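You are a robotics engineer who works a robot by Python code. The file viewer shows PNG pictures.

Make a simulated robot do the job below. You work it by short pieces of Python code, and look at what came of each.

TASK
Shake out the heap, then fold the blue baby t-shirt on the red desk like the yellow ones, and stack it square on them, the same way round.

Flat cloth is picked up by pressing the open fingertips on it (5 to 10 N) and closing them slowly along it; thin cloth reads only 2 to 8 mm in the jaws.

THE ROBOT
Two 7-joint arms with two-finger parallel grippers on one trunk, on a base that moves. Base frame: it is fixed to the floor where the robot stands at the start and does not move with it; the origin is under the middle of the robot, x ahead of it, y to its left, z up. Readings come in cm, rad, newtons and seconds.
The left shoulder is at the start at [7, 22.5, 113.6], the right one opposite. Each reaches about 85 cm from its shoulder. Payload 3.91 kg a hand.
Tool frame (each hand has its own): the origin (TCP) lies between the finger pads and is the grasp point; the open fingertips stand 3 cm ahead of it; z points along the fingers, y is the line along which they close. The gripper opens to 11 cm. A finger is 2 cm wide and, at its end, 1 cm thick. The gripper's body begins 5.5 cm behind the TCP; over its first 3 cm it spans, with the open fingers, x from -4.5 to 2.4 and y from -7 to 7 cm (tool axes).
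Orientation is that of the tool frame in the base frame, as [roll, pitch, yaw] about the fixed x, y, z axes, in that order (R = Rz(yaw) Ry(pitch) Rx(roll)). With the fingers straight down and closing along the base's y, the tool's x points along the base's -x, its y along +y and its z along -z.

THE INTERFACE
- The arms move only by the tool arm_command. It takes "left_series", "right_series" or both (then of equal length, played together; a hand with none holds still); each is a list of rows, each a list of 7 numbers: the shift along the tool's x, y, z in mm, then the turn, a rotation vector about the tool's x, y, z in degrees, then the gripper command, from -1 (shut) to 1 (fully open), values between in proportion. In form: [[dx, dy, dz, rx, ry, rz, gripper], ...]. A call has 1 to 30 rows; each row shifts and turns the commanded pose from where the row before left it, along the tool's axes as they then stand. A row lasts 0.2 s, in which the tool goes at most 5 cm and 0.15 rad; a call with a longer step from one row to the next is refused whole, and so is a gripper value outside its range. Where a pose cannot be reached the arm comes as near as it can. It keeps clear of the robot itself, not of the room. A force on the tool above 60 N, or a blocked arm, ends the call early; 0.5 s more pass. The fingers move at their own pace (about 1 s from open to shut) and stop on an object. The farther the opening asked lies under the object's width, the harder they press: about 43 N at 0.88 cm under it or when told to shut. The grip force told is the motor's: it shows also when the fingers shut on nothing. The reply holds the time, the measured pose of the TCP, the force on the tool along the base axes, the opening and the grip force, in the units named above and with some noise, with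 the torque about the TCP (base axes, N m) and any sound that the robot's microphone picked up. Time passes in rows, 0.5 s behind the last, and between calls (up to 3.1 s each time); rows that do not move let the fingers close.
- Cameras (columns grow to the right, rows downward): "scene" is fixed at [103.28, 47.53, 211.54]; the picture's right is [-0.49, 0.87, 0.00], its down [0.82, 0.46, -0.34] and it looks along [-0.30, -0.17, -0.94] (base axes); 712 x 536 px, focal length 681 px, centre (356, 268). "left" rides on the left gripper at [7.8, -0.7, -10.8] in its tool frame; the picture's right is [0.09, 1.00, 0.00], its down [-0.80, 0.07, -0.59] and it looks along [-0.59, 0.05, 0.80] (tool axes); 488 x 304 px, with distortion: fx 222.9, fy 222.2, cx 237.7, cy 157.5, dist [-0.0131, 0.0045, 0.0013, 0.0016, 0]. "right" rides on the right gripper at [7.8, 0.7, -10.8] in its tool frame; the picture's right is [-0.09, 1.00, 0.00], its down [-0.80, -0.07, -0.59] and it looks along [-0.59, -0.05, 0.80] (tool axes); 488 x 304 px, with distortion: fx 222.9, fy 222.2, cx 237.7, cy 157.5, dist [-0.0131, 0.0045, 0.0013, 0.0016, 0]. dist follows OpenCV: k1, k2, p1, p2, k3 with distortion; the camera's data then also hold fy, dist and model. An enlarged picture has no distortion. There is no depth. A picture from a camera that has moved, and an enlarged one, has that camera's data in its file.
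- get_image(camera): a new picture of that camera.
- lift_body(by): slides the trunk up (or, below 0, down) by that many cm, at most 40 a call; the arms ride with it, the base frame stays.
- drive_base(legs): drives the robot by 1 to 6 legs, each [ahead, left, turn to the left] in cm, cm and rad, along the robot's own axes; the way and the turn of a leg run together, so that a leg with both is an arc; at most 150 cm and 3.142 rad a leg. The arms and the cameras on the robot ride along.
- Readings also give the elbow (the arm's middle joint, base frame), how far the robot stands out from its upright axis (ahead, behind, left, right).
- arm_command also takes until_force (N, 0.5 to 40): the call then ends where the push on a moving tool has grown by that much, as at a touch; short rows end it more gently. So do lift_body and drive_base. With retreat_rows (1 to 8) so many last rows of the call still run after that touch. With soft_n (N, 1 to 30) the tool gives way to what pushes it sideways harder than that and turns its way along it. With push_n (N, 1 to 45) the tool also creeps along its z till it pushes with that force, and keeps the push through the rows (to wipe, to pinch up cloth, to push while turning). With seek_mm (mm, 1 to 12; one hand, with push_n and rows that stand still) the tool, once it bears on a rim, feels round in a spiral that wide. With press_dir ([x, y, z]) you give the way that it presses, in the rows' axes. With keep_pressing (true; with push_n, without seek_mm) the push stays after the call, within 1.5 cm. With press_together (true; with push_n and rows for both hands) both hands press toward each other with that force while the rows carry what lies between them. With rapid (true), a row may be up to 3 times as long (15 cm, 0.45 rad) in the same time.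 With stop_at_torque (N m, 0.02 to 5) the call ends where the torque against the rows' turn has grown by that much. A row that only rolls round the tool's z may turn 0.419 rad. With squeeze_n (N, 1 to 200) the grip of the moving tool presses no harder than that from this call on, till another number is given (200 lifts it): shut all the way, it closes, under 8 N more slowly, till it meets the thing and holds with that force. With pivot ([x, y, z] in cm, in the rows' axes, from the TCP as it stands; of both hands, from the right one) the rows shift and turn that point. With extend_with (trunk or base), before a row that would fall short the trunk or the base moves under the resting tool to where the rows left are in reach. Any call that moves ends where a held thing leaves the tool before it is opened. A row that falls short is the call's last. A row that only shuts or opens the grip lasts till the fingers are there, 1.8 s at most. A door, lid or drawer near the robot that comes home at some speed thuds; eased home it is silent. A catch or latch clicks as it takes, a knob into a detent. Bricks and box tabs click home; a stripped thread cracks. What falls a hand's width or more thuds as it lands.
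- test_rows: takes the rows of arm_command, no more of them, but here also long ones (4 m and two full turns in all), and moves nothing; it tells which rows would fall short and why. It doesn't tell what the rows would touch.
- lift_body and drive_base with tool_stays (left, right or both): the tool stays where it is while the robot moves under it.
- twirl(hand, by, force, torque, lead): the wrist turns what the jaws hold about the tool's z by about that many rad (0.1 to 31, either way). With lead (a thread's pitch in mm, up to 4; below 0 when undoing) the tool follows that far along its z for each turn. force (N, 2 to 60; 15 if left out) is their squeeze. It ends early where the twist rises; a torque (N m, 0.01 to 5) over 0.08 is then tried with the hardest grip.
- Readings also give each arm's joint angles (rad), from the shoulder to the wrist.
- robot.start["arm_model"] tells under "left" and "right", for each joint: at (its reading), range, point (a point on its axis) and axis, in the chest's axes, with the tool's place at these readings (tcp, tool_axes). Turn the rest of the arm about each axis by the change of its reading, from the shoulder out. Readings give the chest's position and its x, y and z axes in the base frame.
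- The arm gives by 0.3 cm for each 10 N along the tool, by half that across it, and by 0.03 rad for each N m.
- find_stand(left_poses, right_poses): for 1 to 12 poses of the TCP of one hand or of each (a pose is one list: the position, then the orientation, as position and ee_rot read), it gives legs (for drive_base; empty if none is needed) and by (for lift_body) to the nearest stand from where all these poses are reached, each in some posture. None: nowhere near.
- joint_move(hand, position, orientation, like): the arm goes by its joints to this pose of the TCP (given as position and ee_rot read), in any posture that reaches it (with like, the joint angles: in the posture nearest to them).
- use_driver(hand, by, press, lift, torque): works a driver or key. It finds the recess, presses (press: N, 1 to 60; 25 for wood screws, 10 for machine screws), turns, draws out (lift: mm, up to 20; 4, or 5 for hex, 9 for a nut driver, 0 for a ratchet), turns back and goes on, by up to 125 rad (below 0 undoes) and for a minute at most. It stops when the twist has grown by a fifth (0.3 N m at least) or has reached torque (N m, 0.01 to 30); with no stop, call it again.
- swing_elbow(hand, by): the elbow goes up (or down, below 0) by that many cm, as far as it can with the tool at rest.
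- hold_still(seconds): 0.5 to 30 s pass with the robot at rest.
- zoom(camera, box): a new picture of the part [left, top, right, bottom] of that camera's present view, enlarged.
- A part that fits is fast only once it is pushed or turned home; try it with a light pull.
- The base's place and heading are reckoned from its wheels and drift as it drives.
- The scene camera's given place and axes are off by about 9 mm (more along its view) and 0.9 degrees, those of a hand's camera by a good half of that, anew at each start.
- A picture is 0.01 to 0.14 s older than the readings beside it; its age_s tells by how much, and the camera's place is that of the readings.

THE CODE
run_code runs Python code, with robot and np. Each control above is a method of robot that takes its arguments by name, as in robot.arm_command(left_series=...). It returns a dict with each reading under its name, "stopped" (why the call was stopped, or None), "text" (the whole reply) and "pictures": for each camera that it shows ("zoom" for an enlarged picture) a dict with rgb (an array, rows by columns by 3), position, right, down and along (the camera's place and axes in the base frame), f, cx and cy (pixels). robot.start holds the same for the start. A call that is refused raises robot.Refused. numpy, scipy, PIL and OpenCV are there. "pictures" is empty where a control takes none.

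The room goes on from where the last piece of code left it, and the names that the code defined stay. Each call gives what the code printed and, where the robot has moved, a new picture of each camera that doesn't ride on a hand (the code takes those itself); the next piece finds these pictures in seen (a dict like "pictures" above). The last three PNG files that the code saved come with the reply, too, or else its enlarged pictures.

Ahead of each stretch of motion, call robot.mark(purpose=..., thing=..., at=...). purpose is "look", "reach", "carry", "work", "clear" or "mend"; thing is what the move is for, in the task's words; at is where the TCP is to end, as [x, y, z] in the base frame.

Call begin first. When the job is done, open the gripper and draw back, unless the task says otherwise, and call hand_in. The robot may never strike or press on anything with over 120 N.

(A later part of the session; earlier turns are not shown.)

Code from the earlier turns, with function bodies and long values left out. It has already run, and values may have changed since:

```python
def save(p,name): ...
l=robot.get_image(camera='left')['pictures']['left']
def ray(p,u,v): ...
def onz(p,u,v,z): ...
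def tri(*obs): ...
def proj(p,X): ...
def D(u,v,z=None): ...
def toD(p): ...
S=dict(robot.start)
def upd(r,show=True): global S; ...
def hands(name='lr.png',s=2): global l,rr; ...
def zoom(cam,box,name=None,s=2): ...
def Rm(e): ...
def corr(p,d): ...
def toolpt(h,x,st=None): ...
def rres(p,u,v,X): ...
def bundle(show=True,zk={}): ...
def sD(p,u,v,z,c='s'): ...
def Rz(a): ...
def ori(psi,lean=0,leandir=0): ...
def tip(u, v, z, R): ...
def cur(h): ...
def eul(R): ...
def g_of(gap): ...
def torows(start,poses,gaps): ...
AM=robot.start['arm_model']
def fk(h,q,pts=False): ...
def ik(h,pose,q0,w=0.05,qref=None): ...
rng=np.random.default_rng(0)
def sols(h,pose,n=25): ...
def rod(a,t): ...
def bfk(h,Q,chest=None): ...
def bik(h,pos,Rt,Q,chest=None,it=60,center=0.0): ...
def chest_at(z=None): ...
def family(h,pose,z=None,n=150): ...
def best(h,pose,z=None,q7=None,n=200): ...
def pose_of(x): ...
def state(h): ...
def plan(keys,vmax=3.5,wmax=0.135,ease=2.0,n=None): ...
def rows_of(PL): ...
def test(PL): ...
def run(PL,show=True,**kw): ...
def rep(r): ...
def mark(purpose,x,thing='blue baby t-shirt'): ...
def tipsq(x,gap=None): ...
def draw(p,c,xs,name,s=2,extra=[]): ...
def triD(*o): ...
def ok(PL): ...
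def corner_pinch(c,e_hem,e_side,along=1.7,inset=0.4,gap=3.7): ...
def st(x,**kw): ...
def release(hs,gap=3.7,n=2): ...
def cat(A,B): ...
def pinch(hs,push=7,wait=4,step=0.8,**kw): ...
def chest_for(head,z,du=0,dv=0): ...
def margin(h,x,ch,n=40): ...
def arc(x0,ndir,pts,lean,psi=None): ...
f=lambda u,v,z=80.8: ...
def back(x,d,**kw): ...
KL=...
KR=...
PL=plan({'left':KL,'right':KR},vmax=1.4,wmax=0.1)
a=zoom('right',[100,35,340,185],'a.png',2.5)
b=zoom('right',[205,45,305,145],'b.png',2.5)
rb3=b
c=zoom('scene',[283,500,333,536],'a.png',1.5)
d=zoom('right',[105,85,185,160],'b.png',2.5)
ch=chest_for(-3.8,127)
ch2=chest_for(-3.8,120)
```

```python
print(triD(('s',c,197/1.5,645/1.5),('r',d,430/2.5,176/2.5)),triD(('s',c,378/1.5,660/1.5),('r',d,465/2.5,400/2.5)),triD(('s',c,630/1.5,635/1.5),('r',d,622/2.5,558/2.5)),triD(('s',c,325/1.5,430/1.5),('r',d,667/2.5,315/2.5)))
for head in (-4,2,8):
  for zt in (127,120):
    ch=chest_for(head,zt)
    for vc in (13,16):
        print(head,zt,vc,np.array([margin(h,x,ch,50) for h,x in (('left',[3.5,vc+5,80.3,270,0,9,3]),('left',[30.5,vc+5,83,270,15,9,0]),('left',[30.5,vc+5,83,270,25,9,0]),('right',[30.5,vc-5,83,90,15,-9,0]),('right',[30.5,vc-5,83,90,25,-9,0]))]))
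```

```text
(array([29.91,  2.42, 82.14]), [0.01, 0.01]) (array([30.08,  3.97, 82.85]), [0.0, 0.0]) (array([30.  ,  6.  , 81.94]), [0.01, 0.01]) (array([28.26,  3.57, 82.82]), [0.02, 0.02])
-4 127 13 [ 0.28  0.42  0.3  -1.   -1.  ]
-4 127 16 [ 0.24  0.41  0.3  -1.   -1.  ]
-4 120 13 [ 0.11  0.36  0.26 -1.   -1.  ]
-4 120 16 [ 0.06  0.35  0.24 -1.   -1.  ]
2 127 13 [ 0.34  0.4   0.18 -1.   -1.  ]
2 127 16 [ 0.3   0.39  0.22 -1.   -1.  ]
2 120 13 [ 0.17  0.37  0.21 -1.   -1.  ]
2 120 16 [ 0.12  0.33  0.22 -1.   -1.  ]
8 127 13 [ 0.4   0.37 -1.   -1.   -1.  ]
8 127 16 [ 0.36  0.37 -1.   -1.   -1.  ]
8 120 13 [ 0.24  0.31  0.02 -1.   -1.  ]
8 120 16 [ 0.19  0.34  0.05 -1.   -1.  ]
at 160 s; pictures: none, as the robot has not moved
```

```python
ch=chest_for(0,127); print(toD(ch[1]))
for h,x in (('left',[30.5,19,83,270,15,9,0]),('right',[30.5,9,83,90,15,-9,0]),('left',[30.5,19,83,270,15,0,0]),('right',[30.5,9,83,90,15,0,0]),('left',[30.5,19,83,270,0,9,0]),('right',[30.5,9,83,90,0,-9,0])):
    rg=np.array(AM[h]['range']); p,R=pose_of(x); Q,e,P=bik(h,p,R,rng.uniform(rg[:,0],rg[:,1],(200,7)),ch,it=80); okk=e<0.15
    mg=np.minimum(Q-rg[:,0],rg[:,1]-Q).min(1); i=np.argmax(np.where(okk,mg,-e))
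    print(h,x,okk.sum(),'e %.2f'%e[i],Q[i],'sh',toD(P[i,1]).round(0),'wr',toD(P[i,5]).round(0))
```

```text
[-26.42  13.89 127.  ]
left [30.5, 19, 83, 270, 15, 9, 0] 86 e 0.00 [ 1.53  0.5  -2.12  1.06 -1.08  0.53  0.92] sh [-14.  33. 127.] wr [ 36.  22. 104.]
right [30.5, 9, 83, 90, 15, -9, 0] 0 e 7.22 [ 0.92 -0.4  -0.09  0.43 -0.   -1.62 -1.38] sh [-27. -10. 127.] wr [ 34.  -1. 104.]
left [30.5, 19, 83, 270, 15, 0, 0] 78 e 0.00 [ 1.52  0.36 -2.15  0.95 -1.21  0.5   0.91] sh [-14.  33. 127.] wr [ 36.  19. 104.]
right [30.5, 9, 83, 90, 15, 0, 0] 0 e 8.12 [ 0.91 -0.4  -0.26  0.45 -0.01 -1.66 -1.29] sh [-27. -10. 127.] wr [ 33.   2. 104.]
left [30.5, 19, 83, 270, 0, 9, 0] 110 e 0.00 [ 1.52  0.7  -2.    1.42 -0.97  0.11  1.03] sh [-14.  33. 127.] wr [ 30.  22. 105.]
right [30.5, 9, 83, 90, 0, -9, 0] 12 e 0.00 [ 0.96 -0.37 -0.33  0.41 -0.85 -1.28 -0.55] sh [-27. -10. 127.] wr [ 31.   6. 105.]
at 160 s; pictures: none, as the robot has not moved
```

```python
B0=np.array(S['robot x, y, heading'][:2]); H0=S['robot x, y, heading'][2]
ch=chest_for(-3.8,127); ch2=chest_for(-3.8,120)
for nm,h,x in (('pin0','left',[20.7,17,80.4,272,0,0,9]),('pin1','left',[17.5,15,80.4,342,0,0,9]),('Ls','left',[3.5,18.5,80.3,268,0,9,3]),('Rs','right',[3.5,8.5,80.3,88,0,-9,3]),
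    ('Le15','left',[30.5,18,83,268,15,9,0]),('Le25','left',[30.5,18,83,268,25,9,0]),('Re15','right',[30.5,8,83,88,15,-9,0]),('Re25','right',[30.5,8,83,88,25,-9,0]),
    ('R1s','right',[17.8,29.5,80.3,198,0,0,5]),('R1e','right',[25.5,5,83,198,13,-43,0]),('Lc','left',[28.3,10.9,80.3,288,10,8,3]),('L2s','left',[22.3,33.3,80.3,198,8,3,3]),('R2s','right',[12.9,30.2,80.3,18,-8,-3,3]),('L2e','left',[30,7.5,83,198,8,3,3])):
    print(nm,'%.2f %.2f'%(margin(h,x,ch,60),margin(h,x,ch2,60)))
```

```text
pin0 0.45 0.42
pin1 0.39 0.30
Ls 0.44 0.29
Rs 0.51 0.36
Le15 0.29 0.28
Le25 -1.00 -1.00
Re15 -1.00 0.10
Re25 -1.00 -1.00
R1s -1.00 -1.00
R1e 0.64 0.63
Lc 0.31 0.39
L2s 0.42 0.37
R2s 0.10 0.09
L2e 0.07 0.16
at 160 s; pictures: none, as the robot has not moved
```

```python
Lp=[20.1,19.3,81.6,288,0,0,9]
ld=np.array([np.cos(np.radians(292)),np.sin(np.radians(292))])*24
Rs=[18.5,9.2,84.2,112,*ld,0]
PL=plan({'left':[st(Lp,z=84.8,du=1.5,dv=1),Lp],'right':[[19.8,7.5,85.3,103,*(ld*0.7),0],Rs]},vmax=1.5,wmax=0.1)
if ok(PL):
    mark('work',Lp); r=run(PL)
    r=robot.arm_command(left_series=[[0,0,0,0,0,0,g_of(9)]]*4,push_n=6,keep_pressing=True); upd(r,False); rep(r)
    hands(); zs=zoom('scene',[270,340,530,535],'a.png',1.5)
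```

```text
9 rows: every row is in reach
t 162.5 stopped: None chest z 127.43 
  left [ 20.08  19.35  81.58 287.77  -0.28   0.21] gap 9.03 gf 0.1 F [-1.2, 1.0, -0.9] q [ 1.51  0.36 -2.04  1.54 -1.07 -0.05  1.57]
  right [ 18.4    9.12  84.1  112.21   9.1  -22.34] gap 0.0 gf 33.6 F [0.4, 0.4, 0.4] q [ 1.54  0.42 -2.07  1.51 -0.8   0.33  0.69]
t 163.6 stopped: None chest z 127.43 
  left [ 20.1   19.31  80.63 287.89  -0.25   0.1 ] gap 9.03 gf 0.0 F [-1.4, 1.5, 0.1] q [ 1.49  0.35 -2.05  1.52 -1.06 -0.06  1.55]
  right [ 18.4    9.12  84.12 112.11   9.06 -22.23] gap 0.0 gf 33.0 F [0.4, 0.3, 0.4] q [ 1.54  0.42 -2.07  1.51 -0.8   0.33  0.69]
at 164 s; pictures: scene, lr.png, a.png
```

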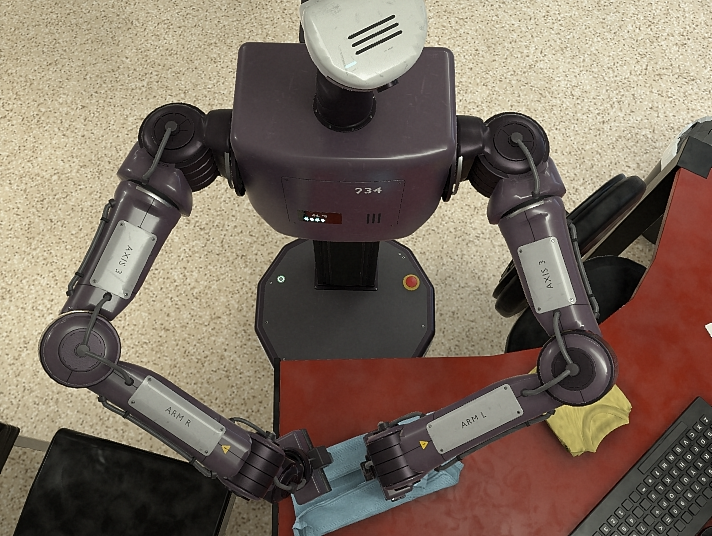

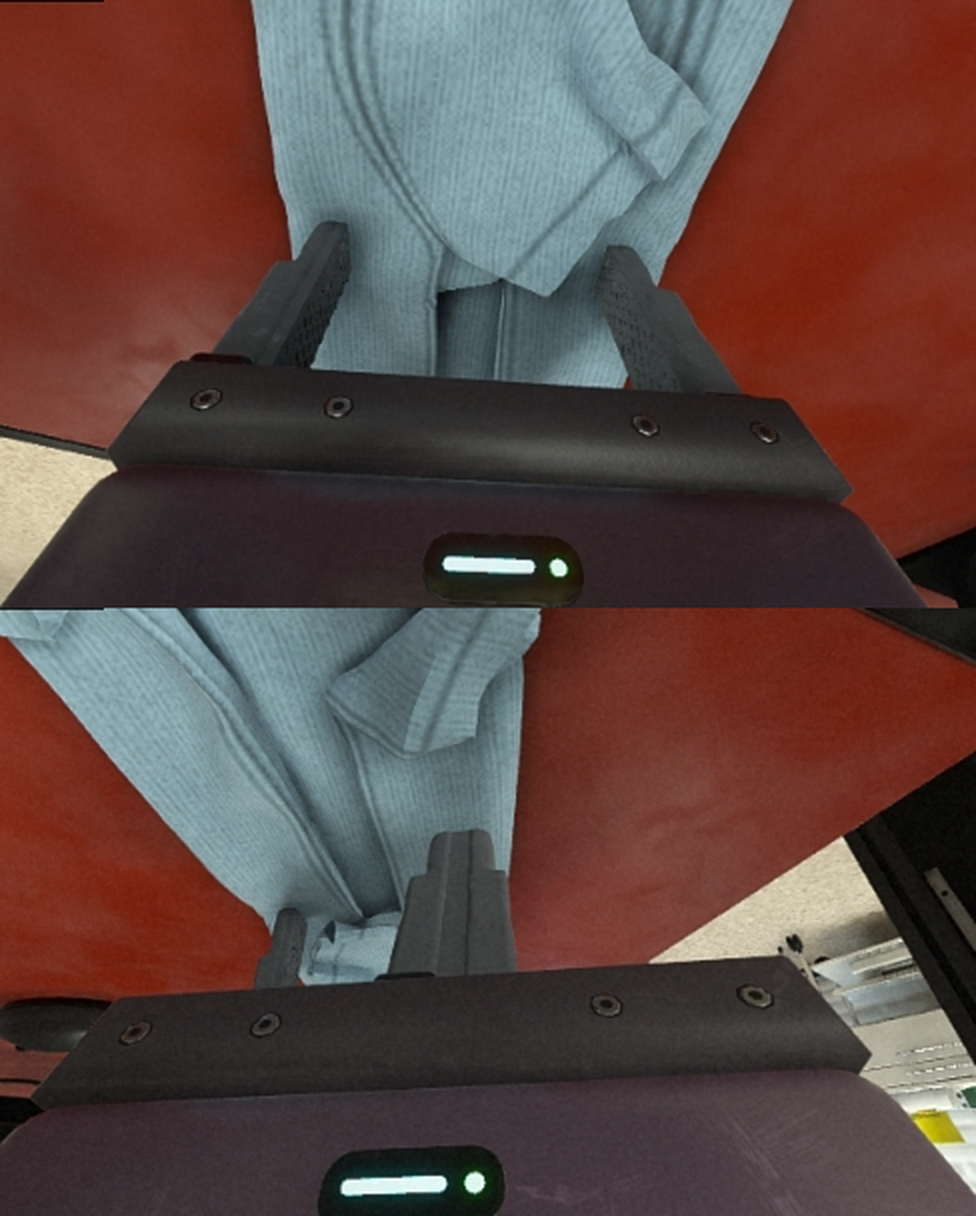

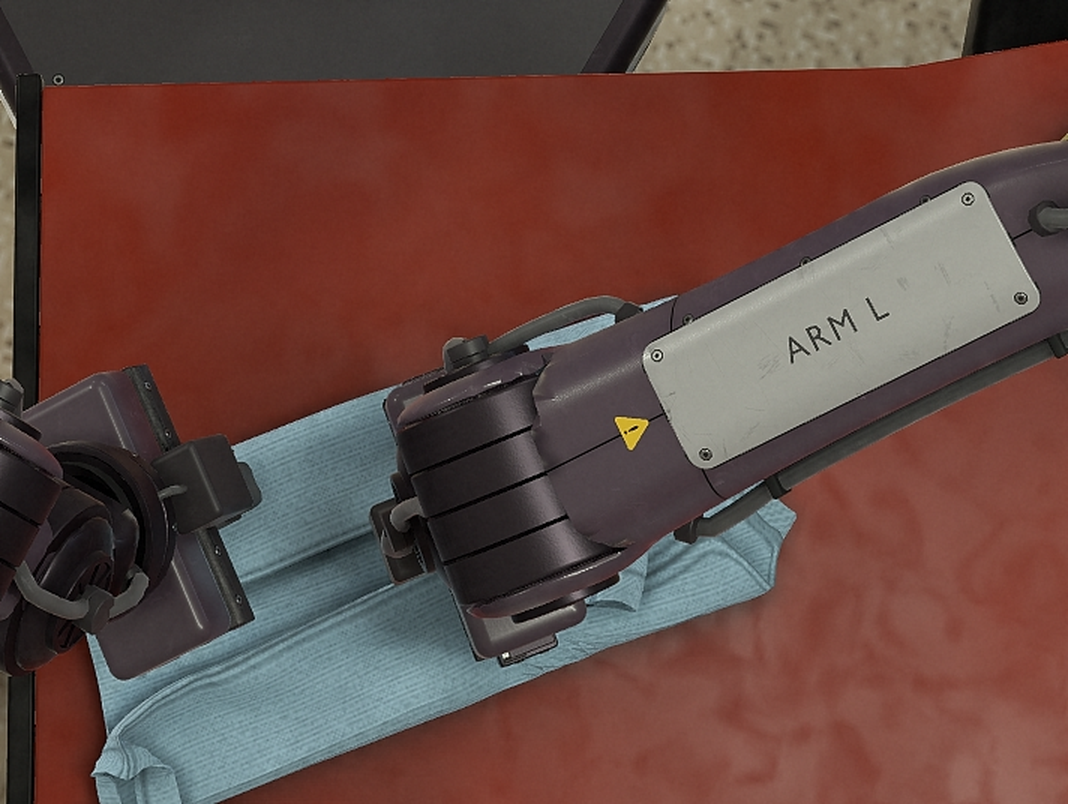

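```python
print(triD(('r',rr,476/2,129/2),('r',rb3,703/2.5,555/2.5)),triD(('r',rr,408/2,148/2),('r',rb3,580/2.5,652/2.5)))
print([sD(rr,u/2,(v-608)/2,z,'r') for u,v,z in ((328,695,81.5),(520,700,80.8),(515,800,80.8),(360,770,81))])
```

```text
(array([19.3 ,  5.2 , 83.08]), [0.05, 0.05]) (array([20.85,  6.17, 83.13]), [0.16, 0.16])
[array([23.42,  6.09, 81.5 ]), array([17.75,  5.12, 80.8 ]), array([16.31,  9.15, 80.8 ]), array([22.3 ,  9.07, 81.  ])]
at 164 s; pictures: none, as the robot has not moved
```

```python
B=[0,0,0,112,*ld,0]
KR=[st(B,u=17.5,v=8.2,z=82.0),st(B,u=19.5,v=6.5,z=81.6),st(B,u=22.5,v=4.2,z=81.5),st(B,u=25.3,v=1.8,z=81.5),st(B,u=26.3,v=2.2,z=84.0),st(B,u=27,v=6,z=85.0)]
PL=plan({'right':KR},vmax=1.0,wmax=0.1)
if ok(PL):
    mark('work',KR[3]); r=run(PL); hands(); zs=zoom('scene',[270,340,530,535],'a.png',1.5)
```

```text
22 rows: every row is in reach
t 168.3 stopped: None chest z 127.21 
  left [ 20.12  19.28  80.44 287.83  -0.14   0.14] gap 9.03 gf 0.2 F [-2.7, 1.4, 6.0] q [ 1.49  0.35 -2.05  1.51 -1.06 -0.05  1.55]
  right [ 26.99   6.04  85.07 112.11   9.06 -22.23] gap 0.0 gf 33.4 F [-0.9, 0.0, -0.1] q [ 1.56  0.28 -2.13  1.12 -0.83  0.59  0.54]
at 168 s; pictures: scene, lr.png, a.png
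```

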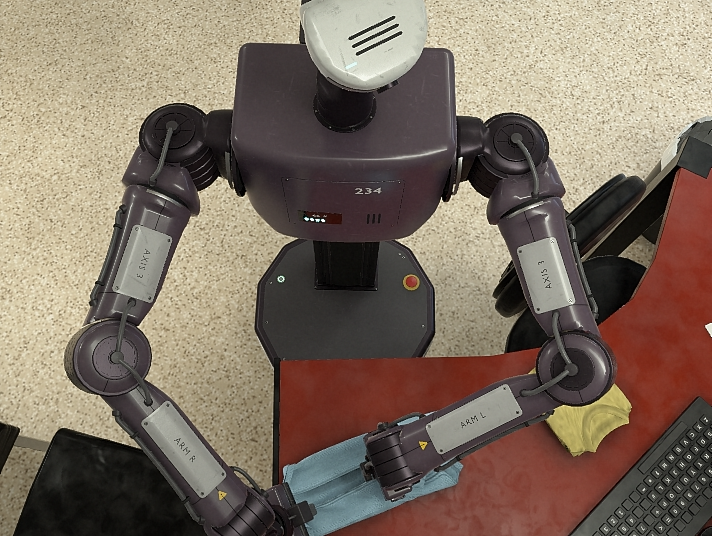

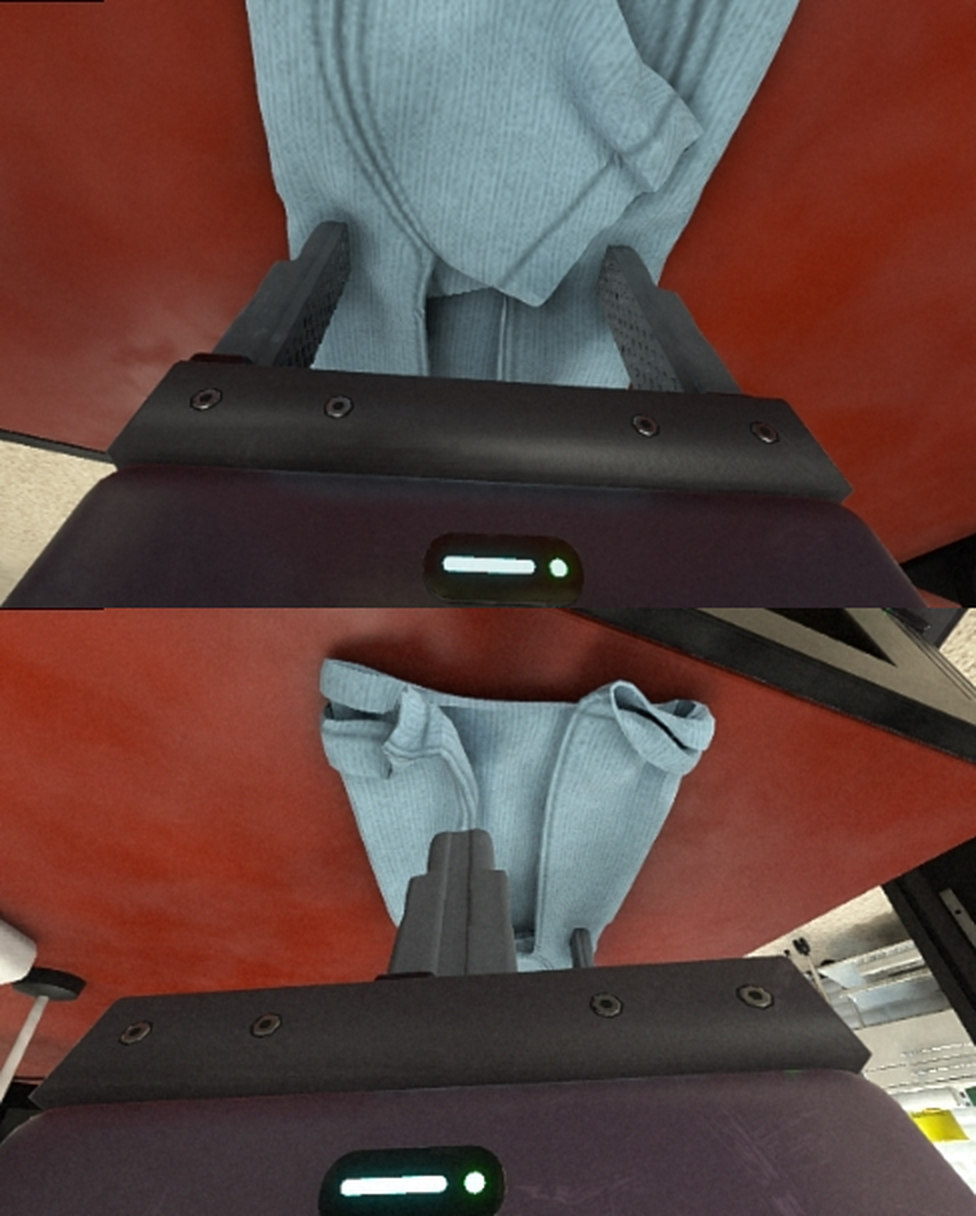

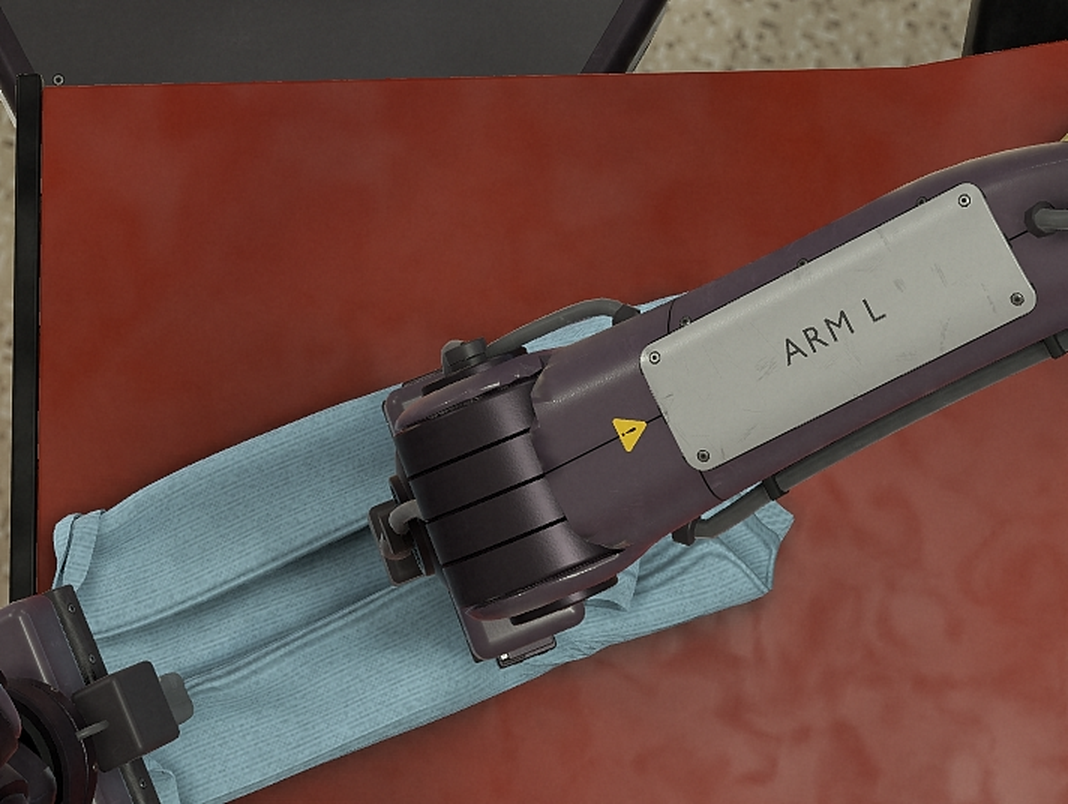

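```python
B=[0,0,0,108,3,-22,0]
KR=[st(B,u=29.9,v=8.6,z=83.6),st(B,u=30.2,v=8.2,z=81.7),st(B,u=29.8,v=5.5,z=81.5),st(B,u=28.8,v=2.8,z=81.45),st(B,u=28.0,v=0.6,z=81.5),st(B,u=27.0,v=0.8,z=84.0),st(B,u=24.5,v=4,z=86.0,lv=-14)]
PL=plan({'right':KR},vmax=1.0,wmax=0.1)
if ok(PL):
    mark('work',KR[4]); r=run(PL); hands(); zs=zoom('scene',[270,340,530,535],'a.png',1.5)
```

```text
24 rows: every row is in reach
t 173.5 stopped: None chest z 127.0 
  left [ 20.12  19.28  80.44 287.83  -0.14   0.14] gap 9.03 gf 0.5 F [-1.7, 1.5, 5.5] q [ 1.49  0.35 -2.04  1.52 -1.06 -0.05  1.55]
  right [ 24.47   4.05  85.91 107.85   2.62 -14.27] gap 0.0 gf 33.2 F [-0.1, -0.7, 0.7] q [ 1.65  0.39 -2.13  1.42 -0.86  0.32  0.72]
at 173 s; pictures: scene, lr.png, a.png
```

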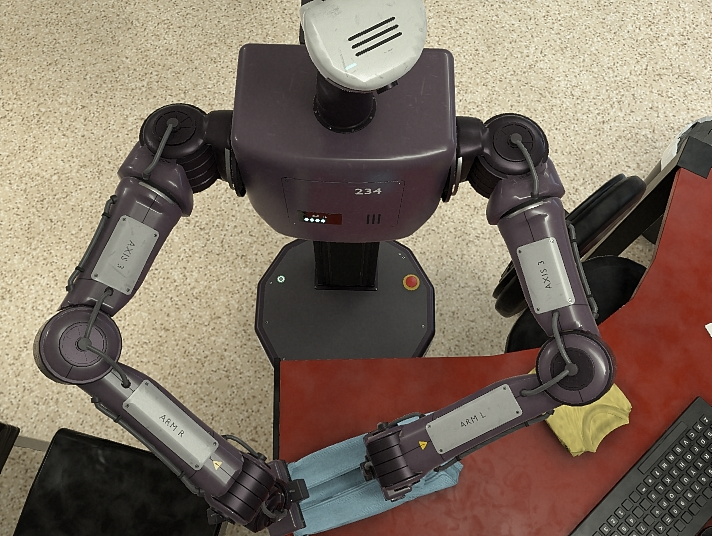

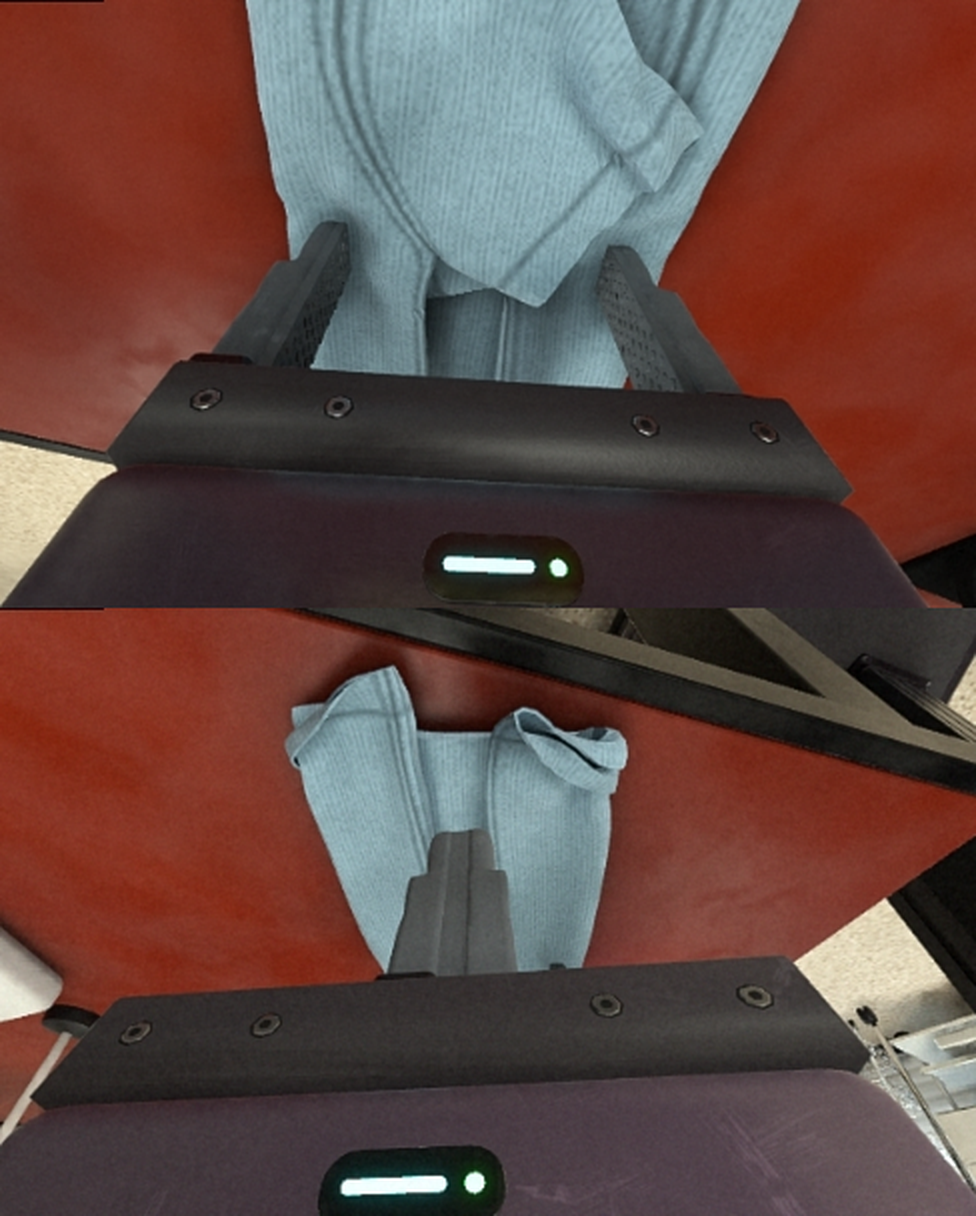

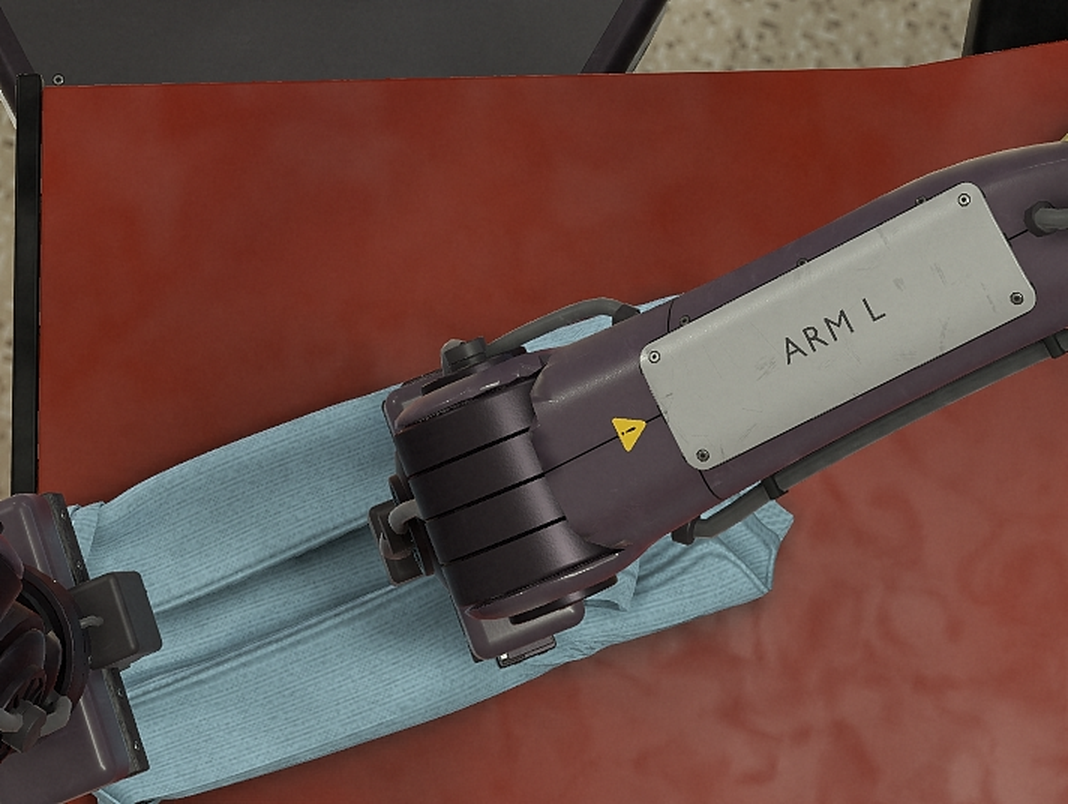

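```python
e=zoom('right',[230,20,350,110],'a.png',2.5)
for z in (80.2,81,82): print(z,'trim inner',sD(rr,600/2,(688-608)/2,z,'r'),'scene',sD(zs,37/1.5,480/1.5,z), 'band',sD(rr,522/2,(710-608)/2,z,'r'),sD(rr,610/2,(793-608)/2,z,'r'),sD(rr,545/2,(765-608)/2,z,'r'),'far tip',sD(rr,395/2,(667-608)/2,z,'r'))
for n,(u,v) in dict(n0=(105,503),n1=(220,447),n2=(385,390),n4=(675,295),f0=(160,797),f1=(300,763),f2=(400,730),f3=(560,665),f4=(770,592),nk=(794,515)).items(): print(n,f(u,v))
```

```text
80.2 trim inner [20.44 -0.21 80.2 ] scene [17.33 -0.02 80.2 ] band [23.01  1.22 80.2 ] [18.07  3.9  80.2 ] [21.36  3.24 80.2 ] far tip [27.92  0.74 80.2 ]
81 trim inner [20.72 -0.49 81.  ] scene [17.38  0.06 81.  ] band [23.17  0.87 81.  ] [18.45  3.43 81.  ] [21.59  2.8  81.  ] far tip [27.85  0.41 81.  ]
82 trim inner [21.06 -0.84 82.  ] scene [17.45  0.16 82.  ] band [23.36  0.44 82.  ] [18.93  2.84 82.  ] [21.88  2.25 82.  ] far tip [27.76  0.01 82.  ]
n0 [18.5   3.08 80.8 ]
n1 [16.29  8.32 80.8 ]
n2 [14.1  15.91 80.8 ]
n4 [10.42 29.48 80.8 ]
f0 [30.94  5.28 80.8 ]
f1 [29.83 11.42 80.8 ]
f2 [28.67 15.86 80.8 ]
f3 [26.29 23.06 80.8 ]
f4 [23.64 32.64 80.8 ]
nk [20.39 34.03 80.8 ]
at 173 s; pictures: a.png
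```

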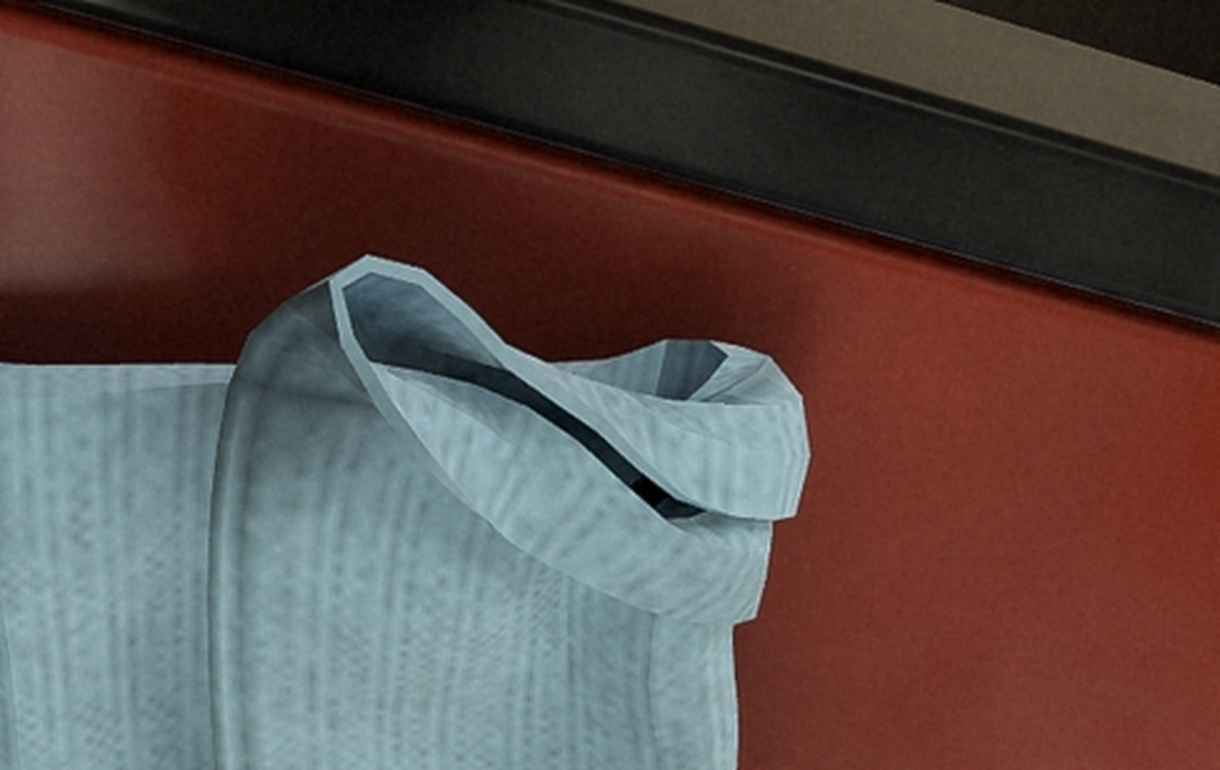

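```python
B=[0,0,0,106,2,-16,0]
KR=[st(B,u=20.7,v=6.0,z=84.0),st(B,u=20.2,v=5.9,z=81.6),st(B,u=21.0,v=3.2,z=81.35),st(B,u=21.8,v=0.6,z=81.25),st(B,u=22.4,v=-1.6,z=81.25),st(B,u=22,v=-1.2,z=84.0),st(B,u=20,v=3,z=86.5,lv=-10)]
PL=plan({'right':KR},vmax=1.1,wmax=0.1)
if ok(PL):
    mark('work',KR[4]); r=run(PL); hands(); zs=zoom('scene',[270,340,530,535],'a.png',1.5)
```

```text
24 rows: every row is in reach
t 178.8 stopped: None chest z 127.23 
  left [ 20.12  19.25  80.44 287.83  -0.14   0.14] gap 9.03 gf 0.3 F [-2.4, 1.8, 6.2] q [ 1.49  0.35 -2.05  1.51 -1.06 -0.05  1.55]
  right [ 20.     2.93  86.53 105.92   2.3  -10.25] gap 0.0 gf 33.3 F [-0.1, -0.3, 0.4] q [ 1.68  0.46 -2.12  1.62 -0.92  0.19  0.83]
at 179 s; pictures: scene, lr.png, a.png
```

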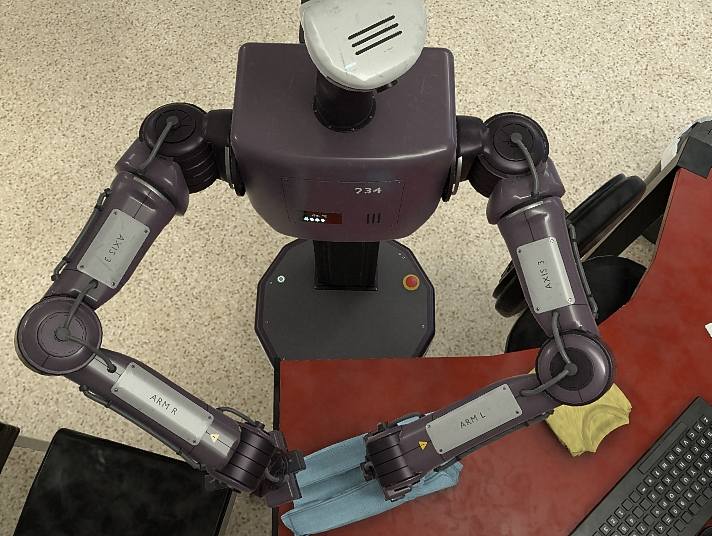

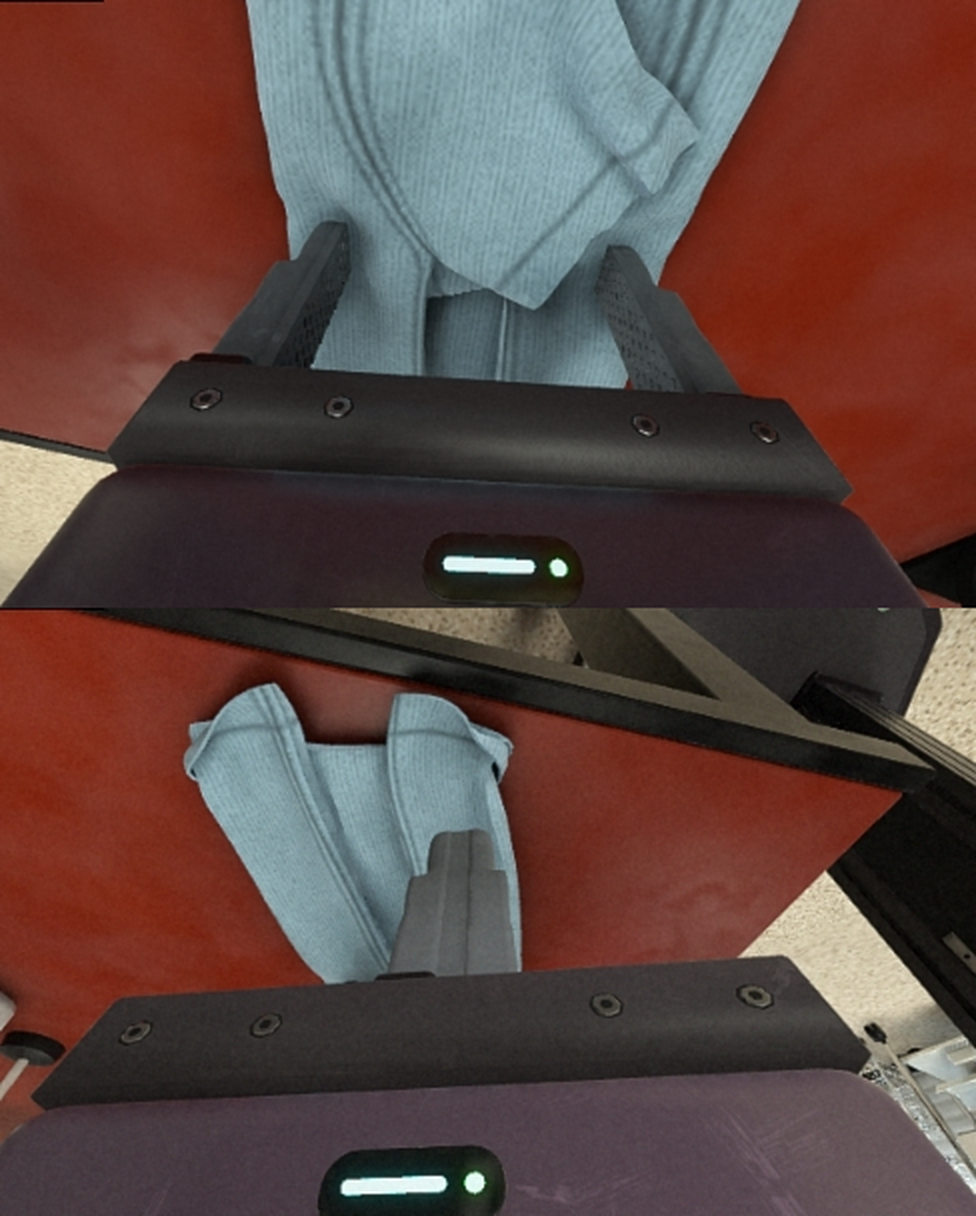

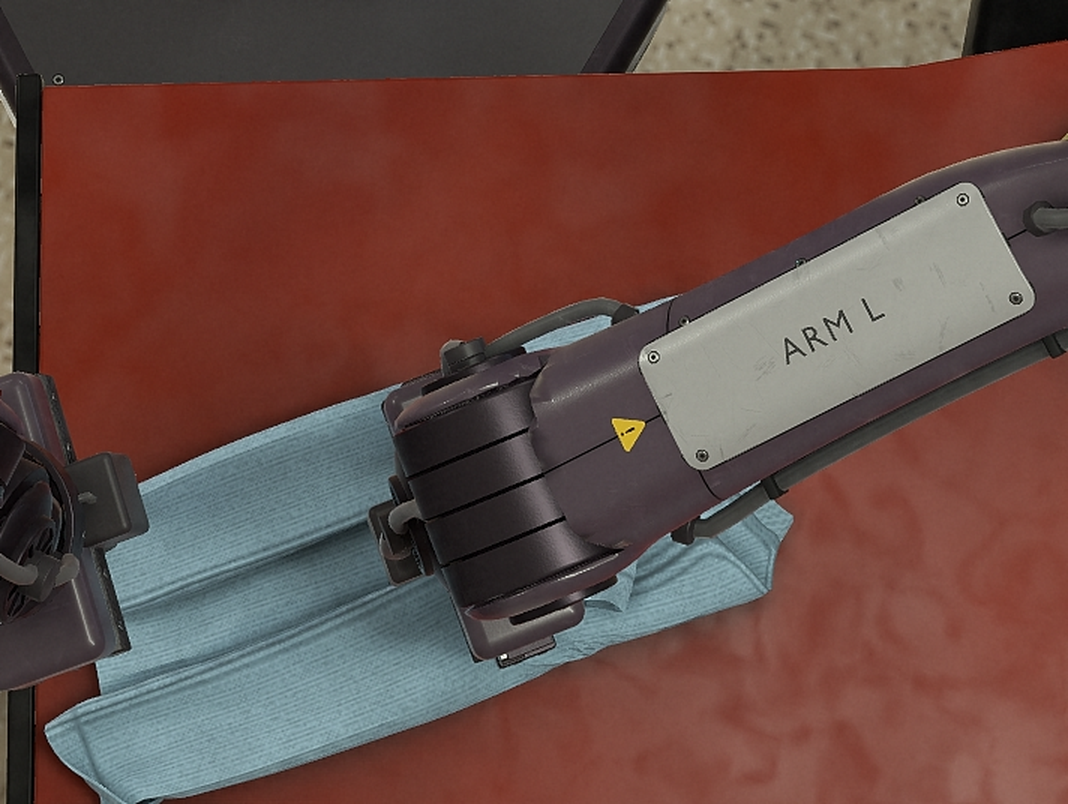

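```python
print('hem',[sD(rr,u/2,(v-608)/2,81.2,'r') for u,v in ((305,741),(387,745),(275,684),(395,694),(430,696),(190,765),(510,745))],f(45,728))
AX=106; av=np.array([np.cos(np.radians(AX)),np.sin(np.radians(AX))]); nv=np.array([av[1],-av[0]])
def an(p): return np.array([p[:2]@av,p[:2]@nv])
for p in ((10.33,30.6),(12.19,32.79),(20.39,34.03),(23.64,32.64),(14.1,15.9),(28.67,15.86),(16.3,8.3),(30.94,5.28)): print(p,an(np.array(p)))
ch=chest_for(-3.8,127); ch2=chest_for(-3.8,120)
for nm,h,x in (('Ls','left',[22.6,31.8,80.3,196,8,2,3]),('Rs','right',[12.0,29.9,80.3,16,-8,-2,3]),('Rs','right',[12.0,29.9,80.3,30,-8,-5,3]),('Le','left',[30.6,4,83,196,8,2,3]),('Le','left',[30.6,4,83,196,2,8,3]),('Re','right',[20.3,1,83,16,-12,-3,3])):
    print(nm,'%.2f %.2f'%(margin(h,x,ch,80),margin(h,x,ch2,80)))
```

```text
hem [array([26.71,  2.45, 81.2 ]), array([23.46,  2.02, 81.2 ]), array([27.62,  0.44, 81.2 ]), array([23.27, -0.  , 81.2 ]), array([21.98, -0.17, 81.2 ]), array([31.53,  4.37, 81.2 ]), array([18.58,  1.11, 81.2 ])] [27.89  0.31 80.8 ]
(10.33, 30.6) [26.57 18.36]
(12.19, 32.79) [28.16 20.76]
(20.39, 34.03) [27.09 28.98]
(23.64, 32.64) [24.86 31.72]
(14.1, 15.9) [11.4  17.94]
(28.67, 15.86) [ 7.34 31.93]
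(16.3, 8.3) [ 3.49 17.96]
(30.94, 5.28) [-3.45 31.2 ]
Ls 0.42 0.37
Rs 0.10 0.08
Rs 0.15 0.13
Le -1.00 -1.00
Le 0.14 0.22
Re 0.51 0.46
at 179 s; pictures: none, as the robot has not moved
```

```python
def fromAN(a,n): return a*av+n*nv
Lg=[*fromAN(24.3,30.2),81.0,196,7.7,2.2,3.0]; Rg=[*fromAN(25.6,19.7),81.0,16,-7.7,-2.2,3.0]
sl=state('left')
PL=plan({'left':[st(sl,z=83.5),[21.5,27,86.5,240,4,3,6],st(Lg,z=85.5)],'right':[[19,4.5,87,98,1,-10,0.5],[14.5,17,87.5,55,-5,-8,2],st(Rg,z=85.5)]},vmax=2.5)
print(Lg,Rg)
if ok(PL):
    mark('reach',st(Lg,z=85.5)); r=run(PL); hands(); zs=zoom('scene',[270,340,530,535],'a.png',1.5)
```

```text
[np.float64(22.332115470984153), np.float64(31.682907356974518), 81.0, 196, 7.7, 2.2, 3.0] [np.float64(11.880539101069708), np.float64(30.038355325615846), 81.0, 16, -7.7, -2.2, 3.0]
16 rows: every row is in reach
t 183.4 stopped: None chest z 127.2 
  left [ 22.27  31.73  85.23 196.1    7.6    2.17] gap 2.94 gf 0.2 F [-1.0, 0.3, -3.2] q [ 1.69  0.61 -2.18  1.54 -1.07  0.24 -0.3 ]
  right [11.72 30.07 85.28 16.56 -7.83 -1.82] gap 2.94 gf 0.0 F [-0.6, 0.3, 0.3] q [ 1.37 -0.34 -1.81  1.23 -1.3  -0.26  2.78]
at 183 s; pictures: scene, lr.png, a.png
```

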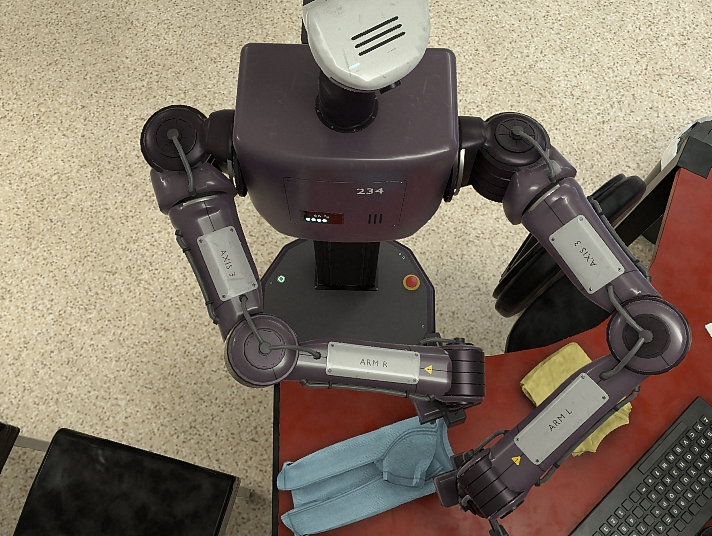

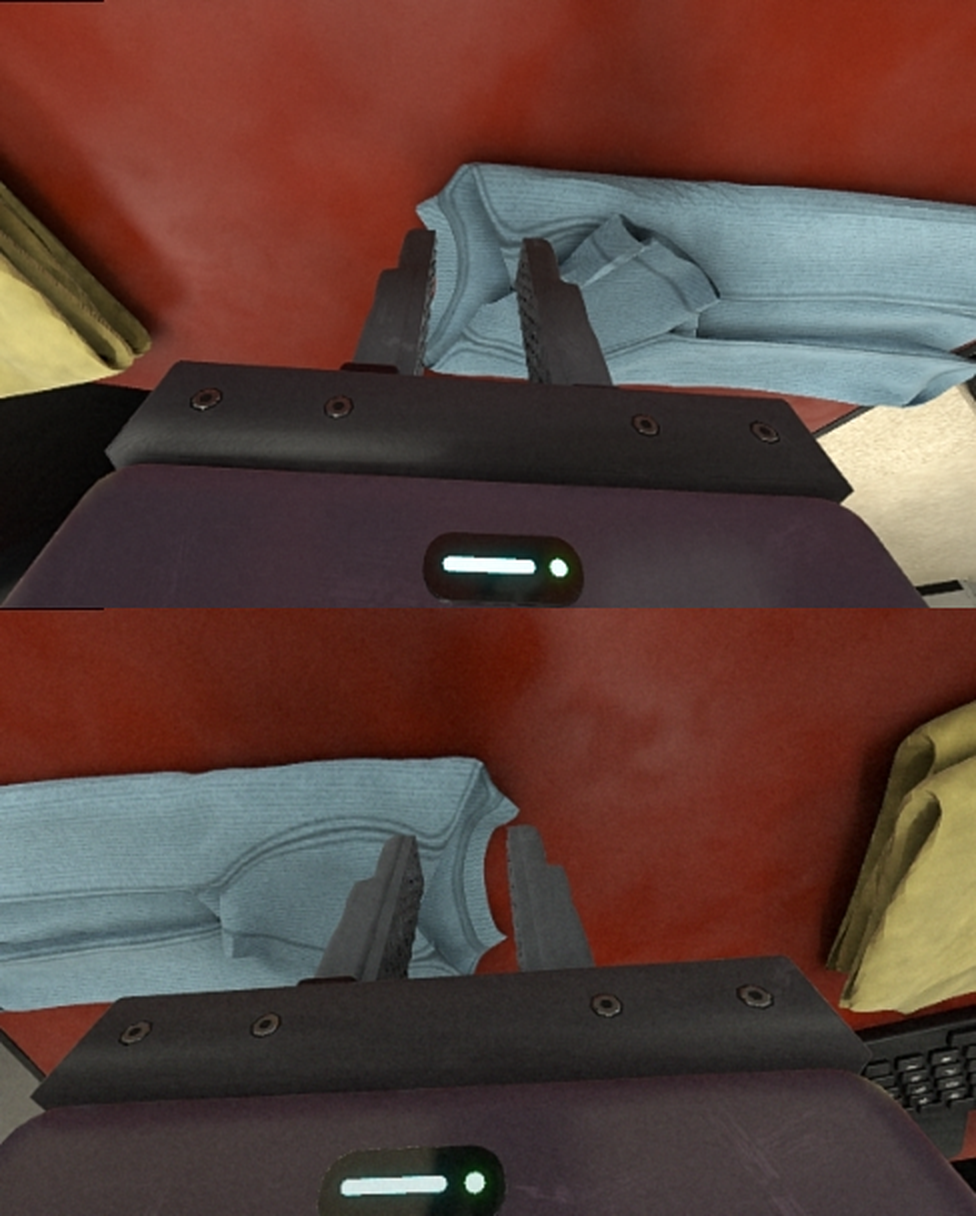

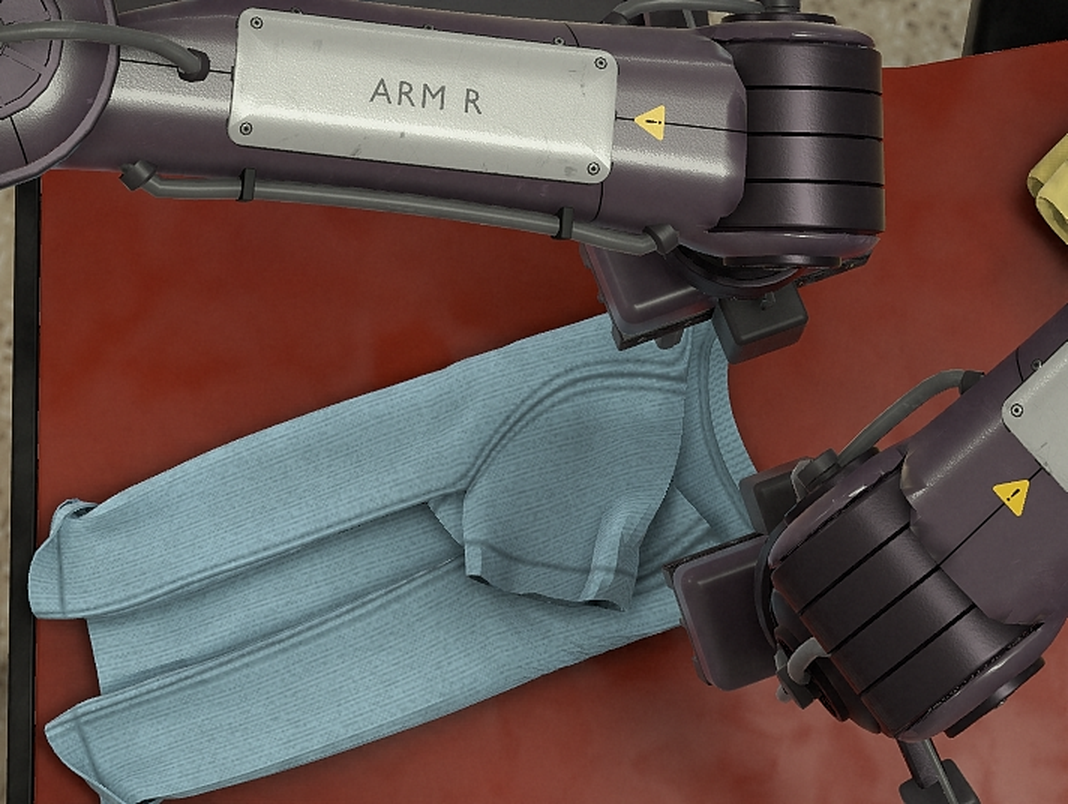

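```python
la4=zoom('left',[180,60,320,148],None); ra4=zoom('right',[160,55,300,143],None)
Lg=[*fromAN(23.8,30.35),80.9,196,7.7,2.2,3.4]; Rg=[*fromAN(25.2,19.75),80.9,16,-7.7,-2.2,3.4]
draw(la4,'l',[st(Lg,z=80.7)],'a.png',2); draw(ra4,'r',[st(Rg,z=80.7)],'b.png',2)
print([an(sD(l,u/2,v/2,80.8,'l')) for u,v in ((470,164),(416,208))],[an(sD(rr,u/2,(v-608)/2,80.8,'r')) for u,v in ((482,760),(519,810))])
```

```text
[array([24.82, 31.53]), array([27.01, 29.25])] [array([26.44, 18.17]), array([27.87, 20.51])]
at 183 s; pictures: a.png, b.png
```

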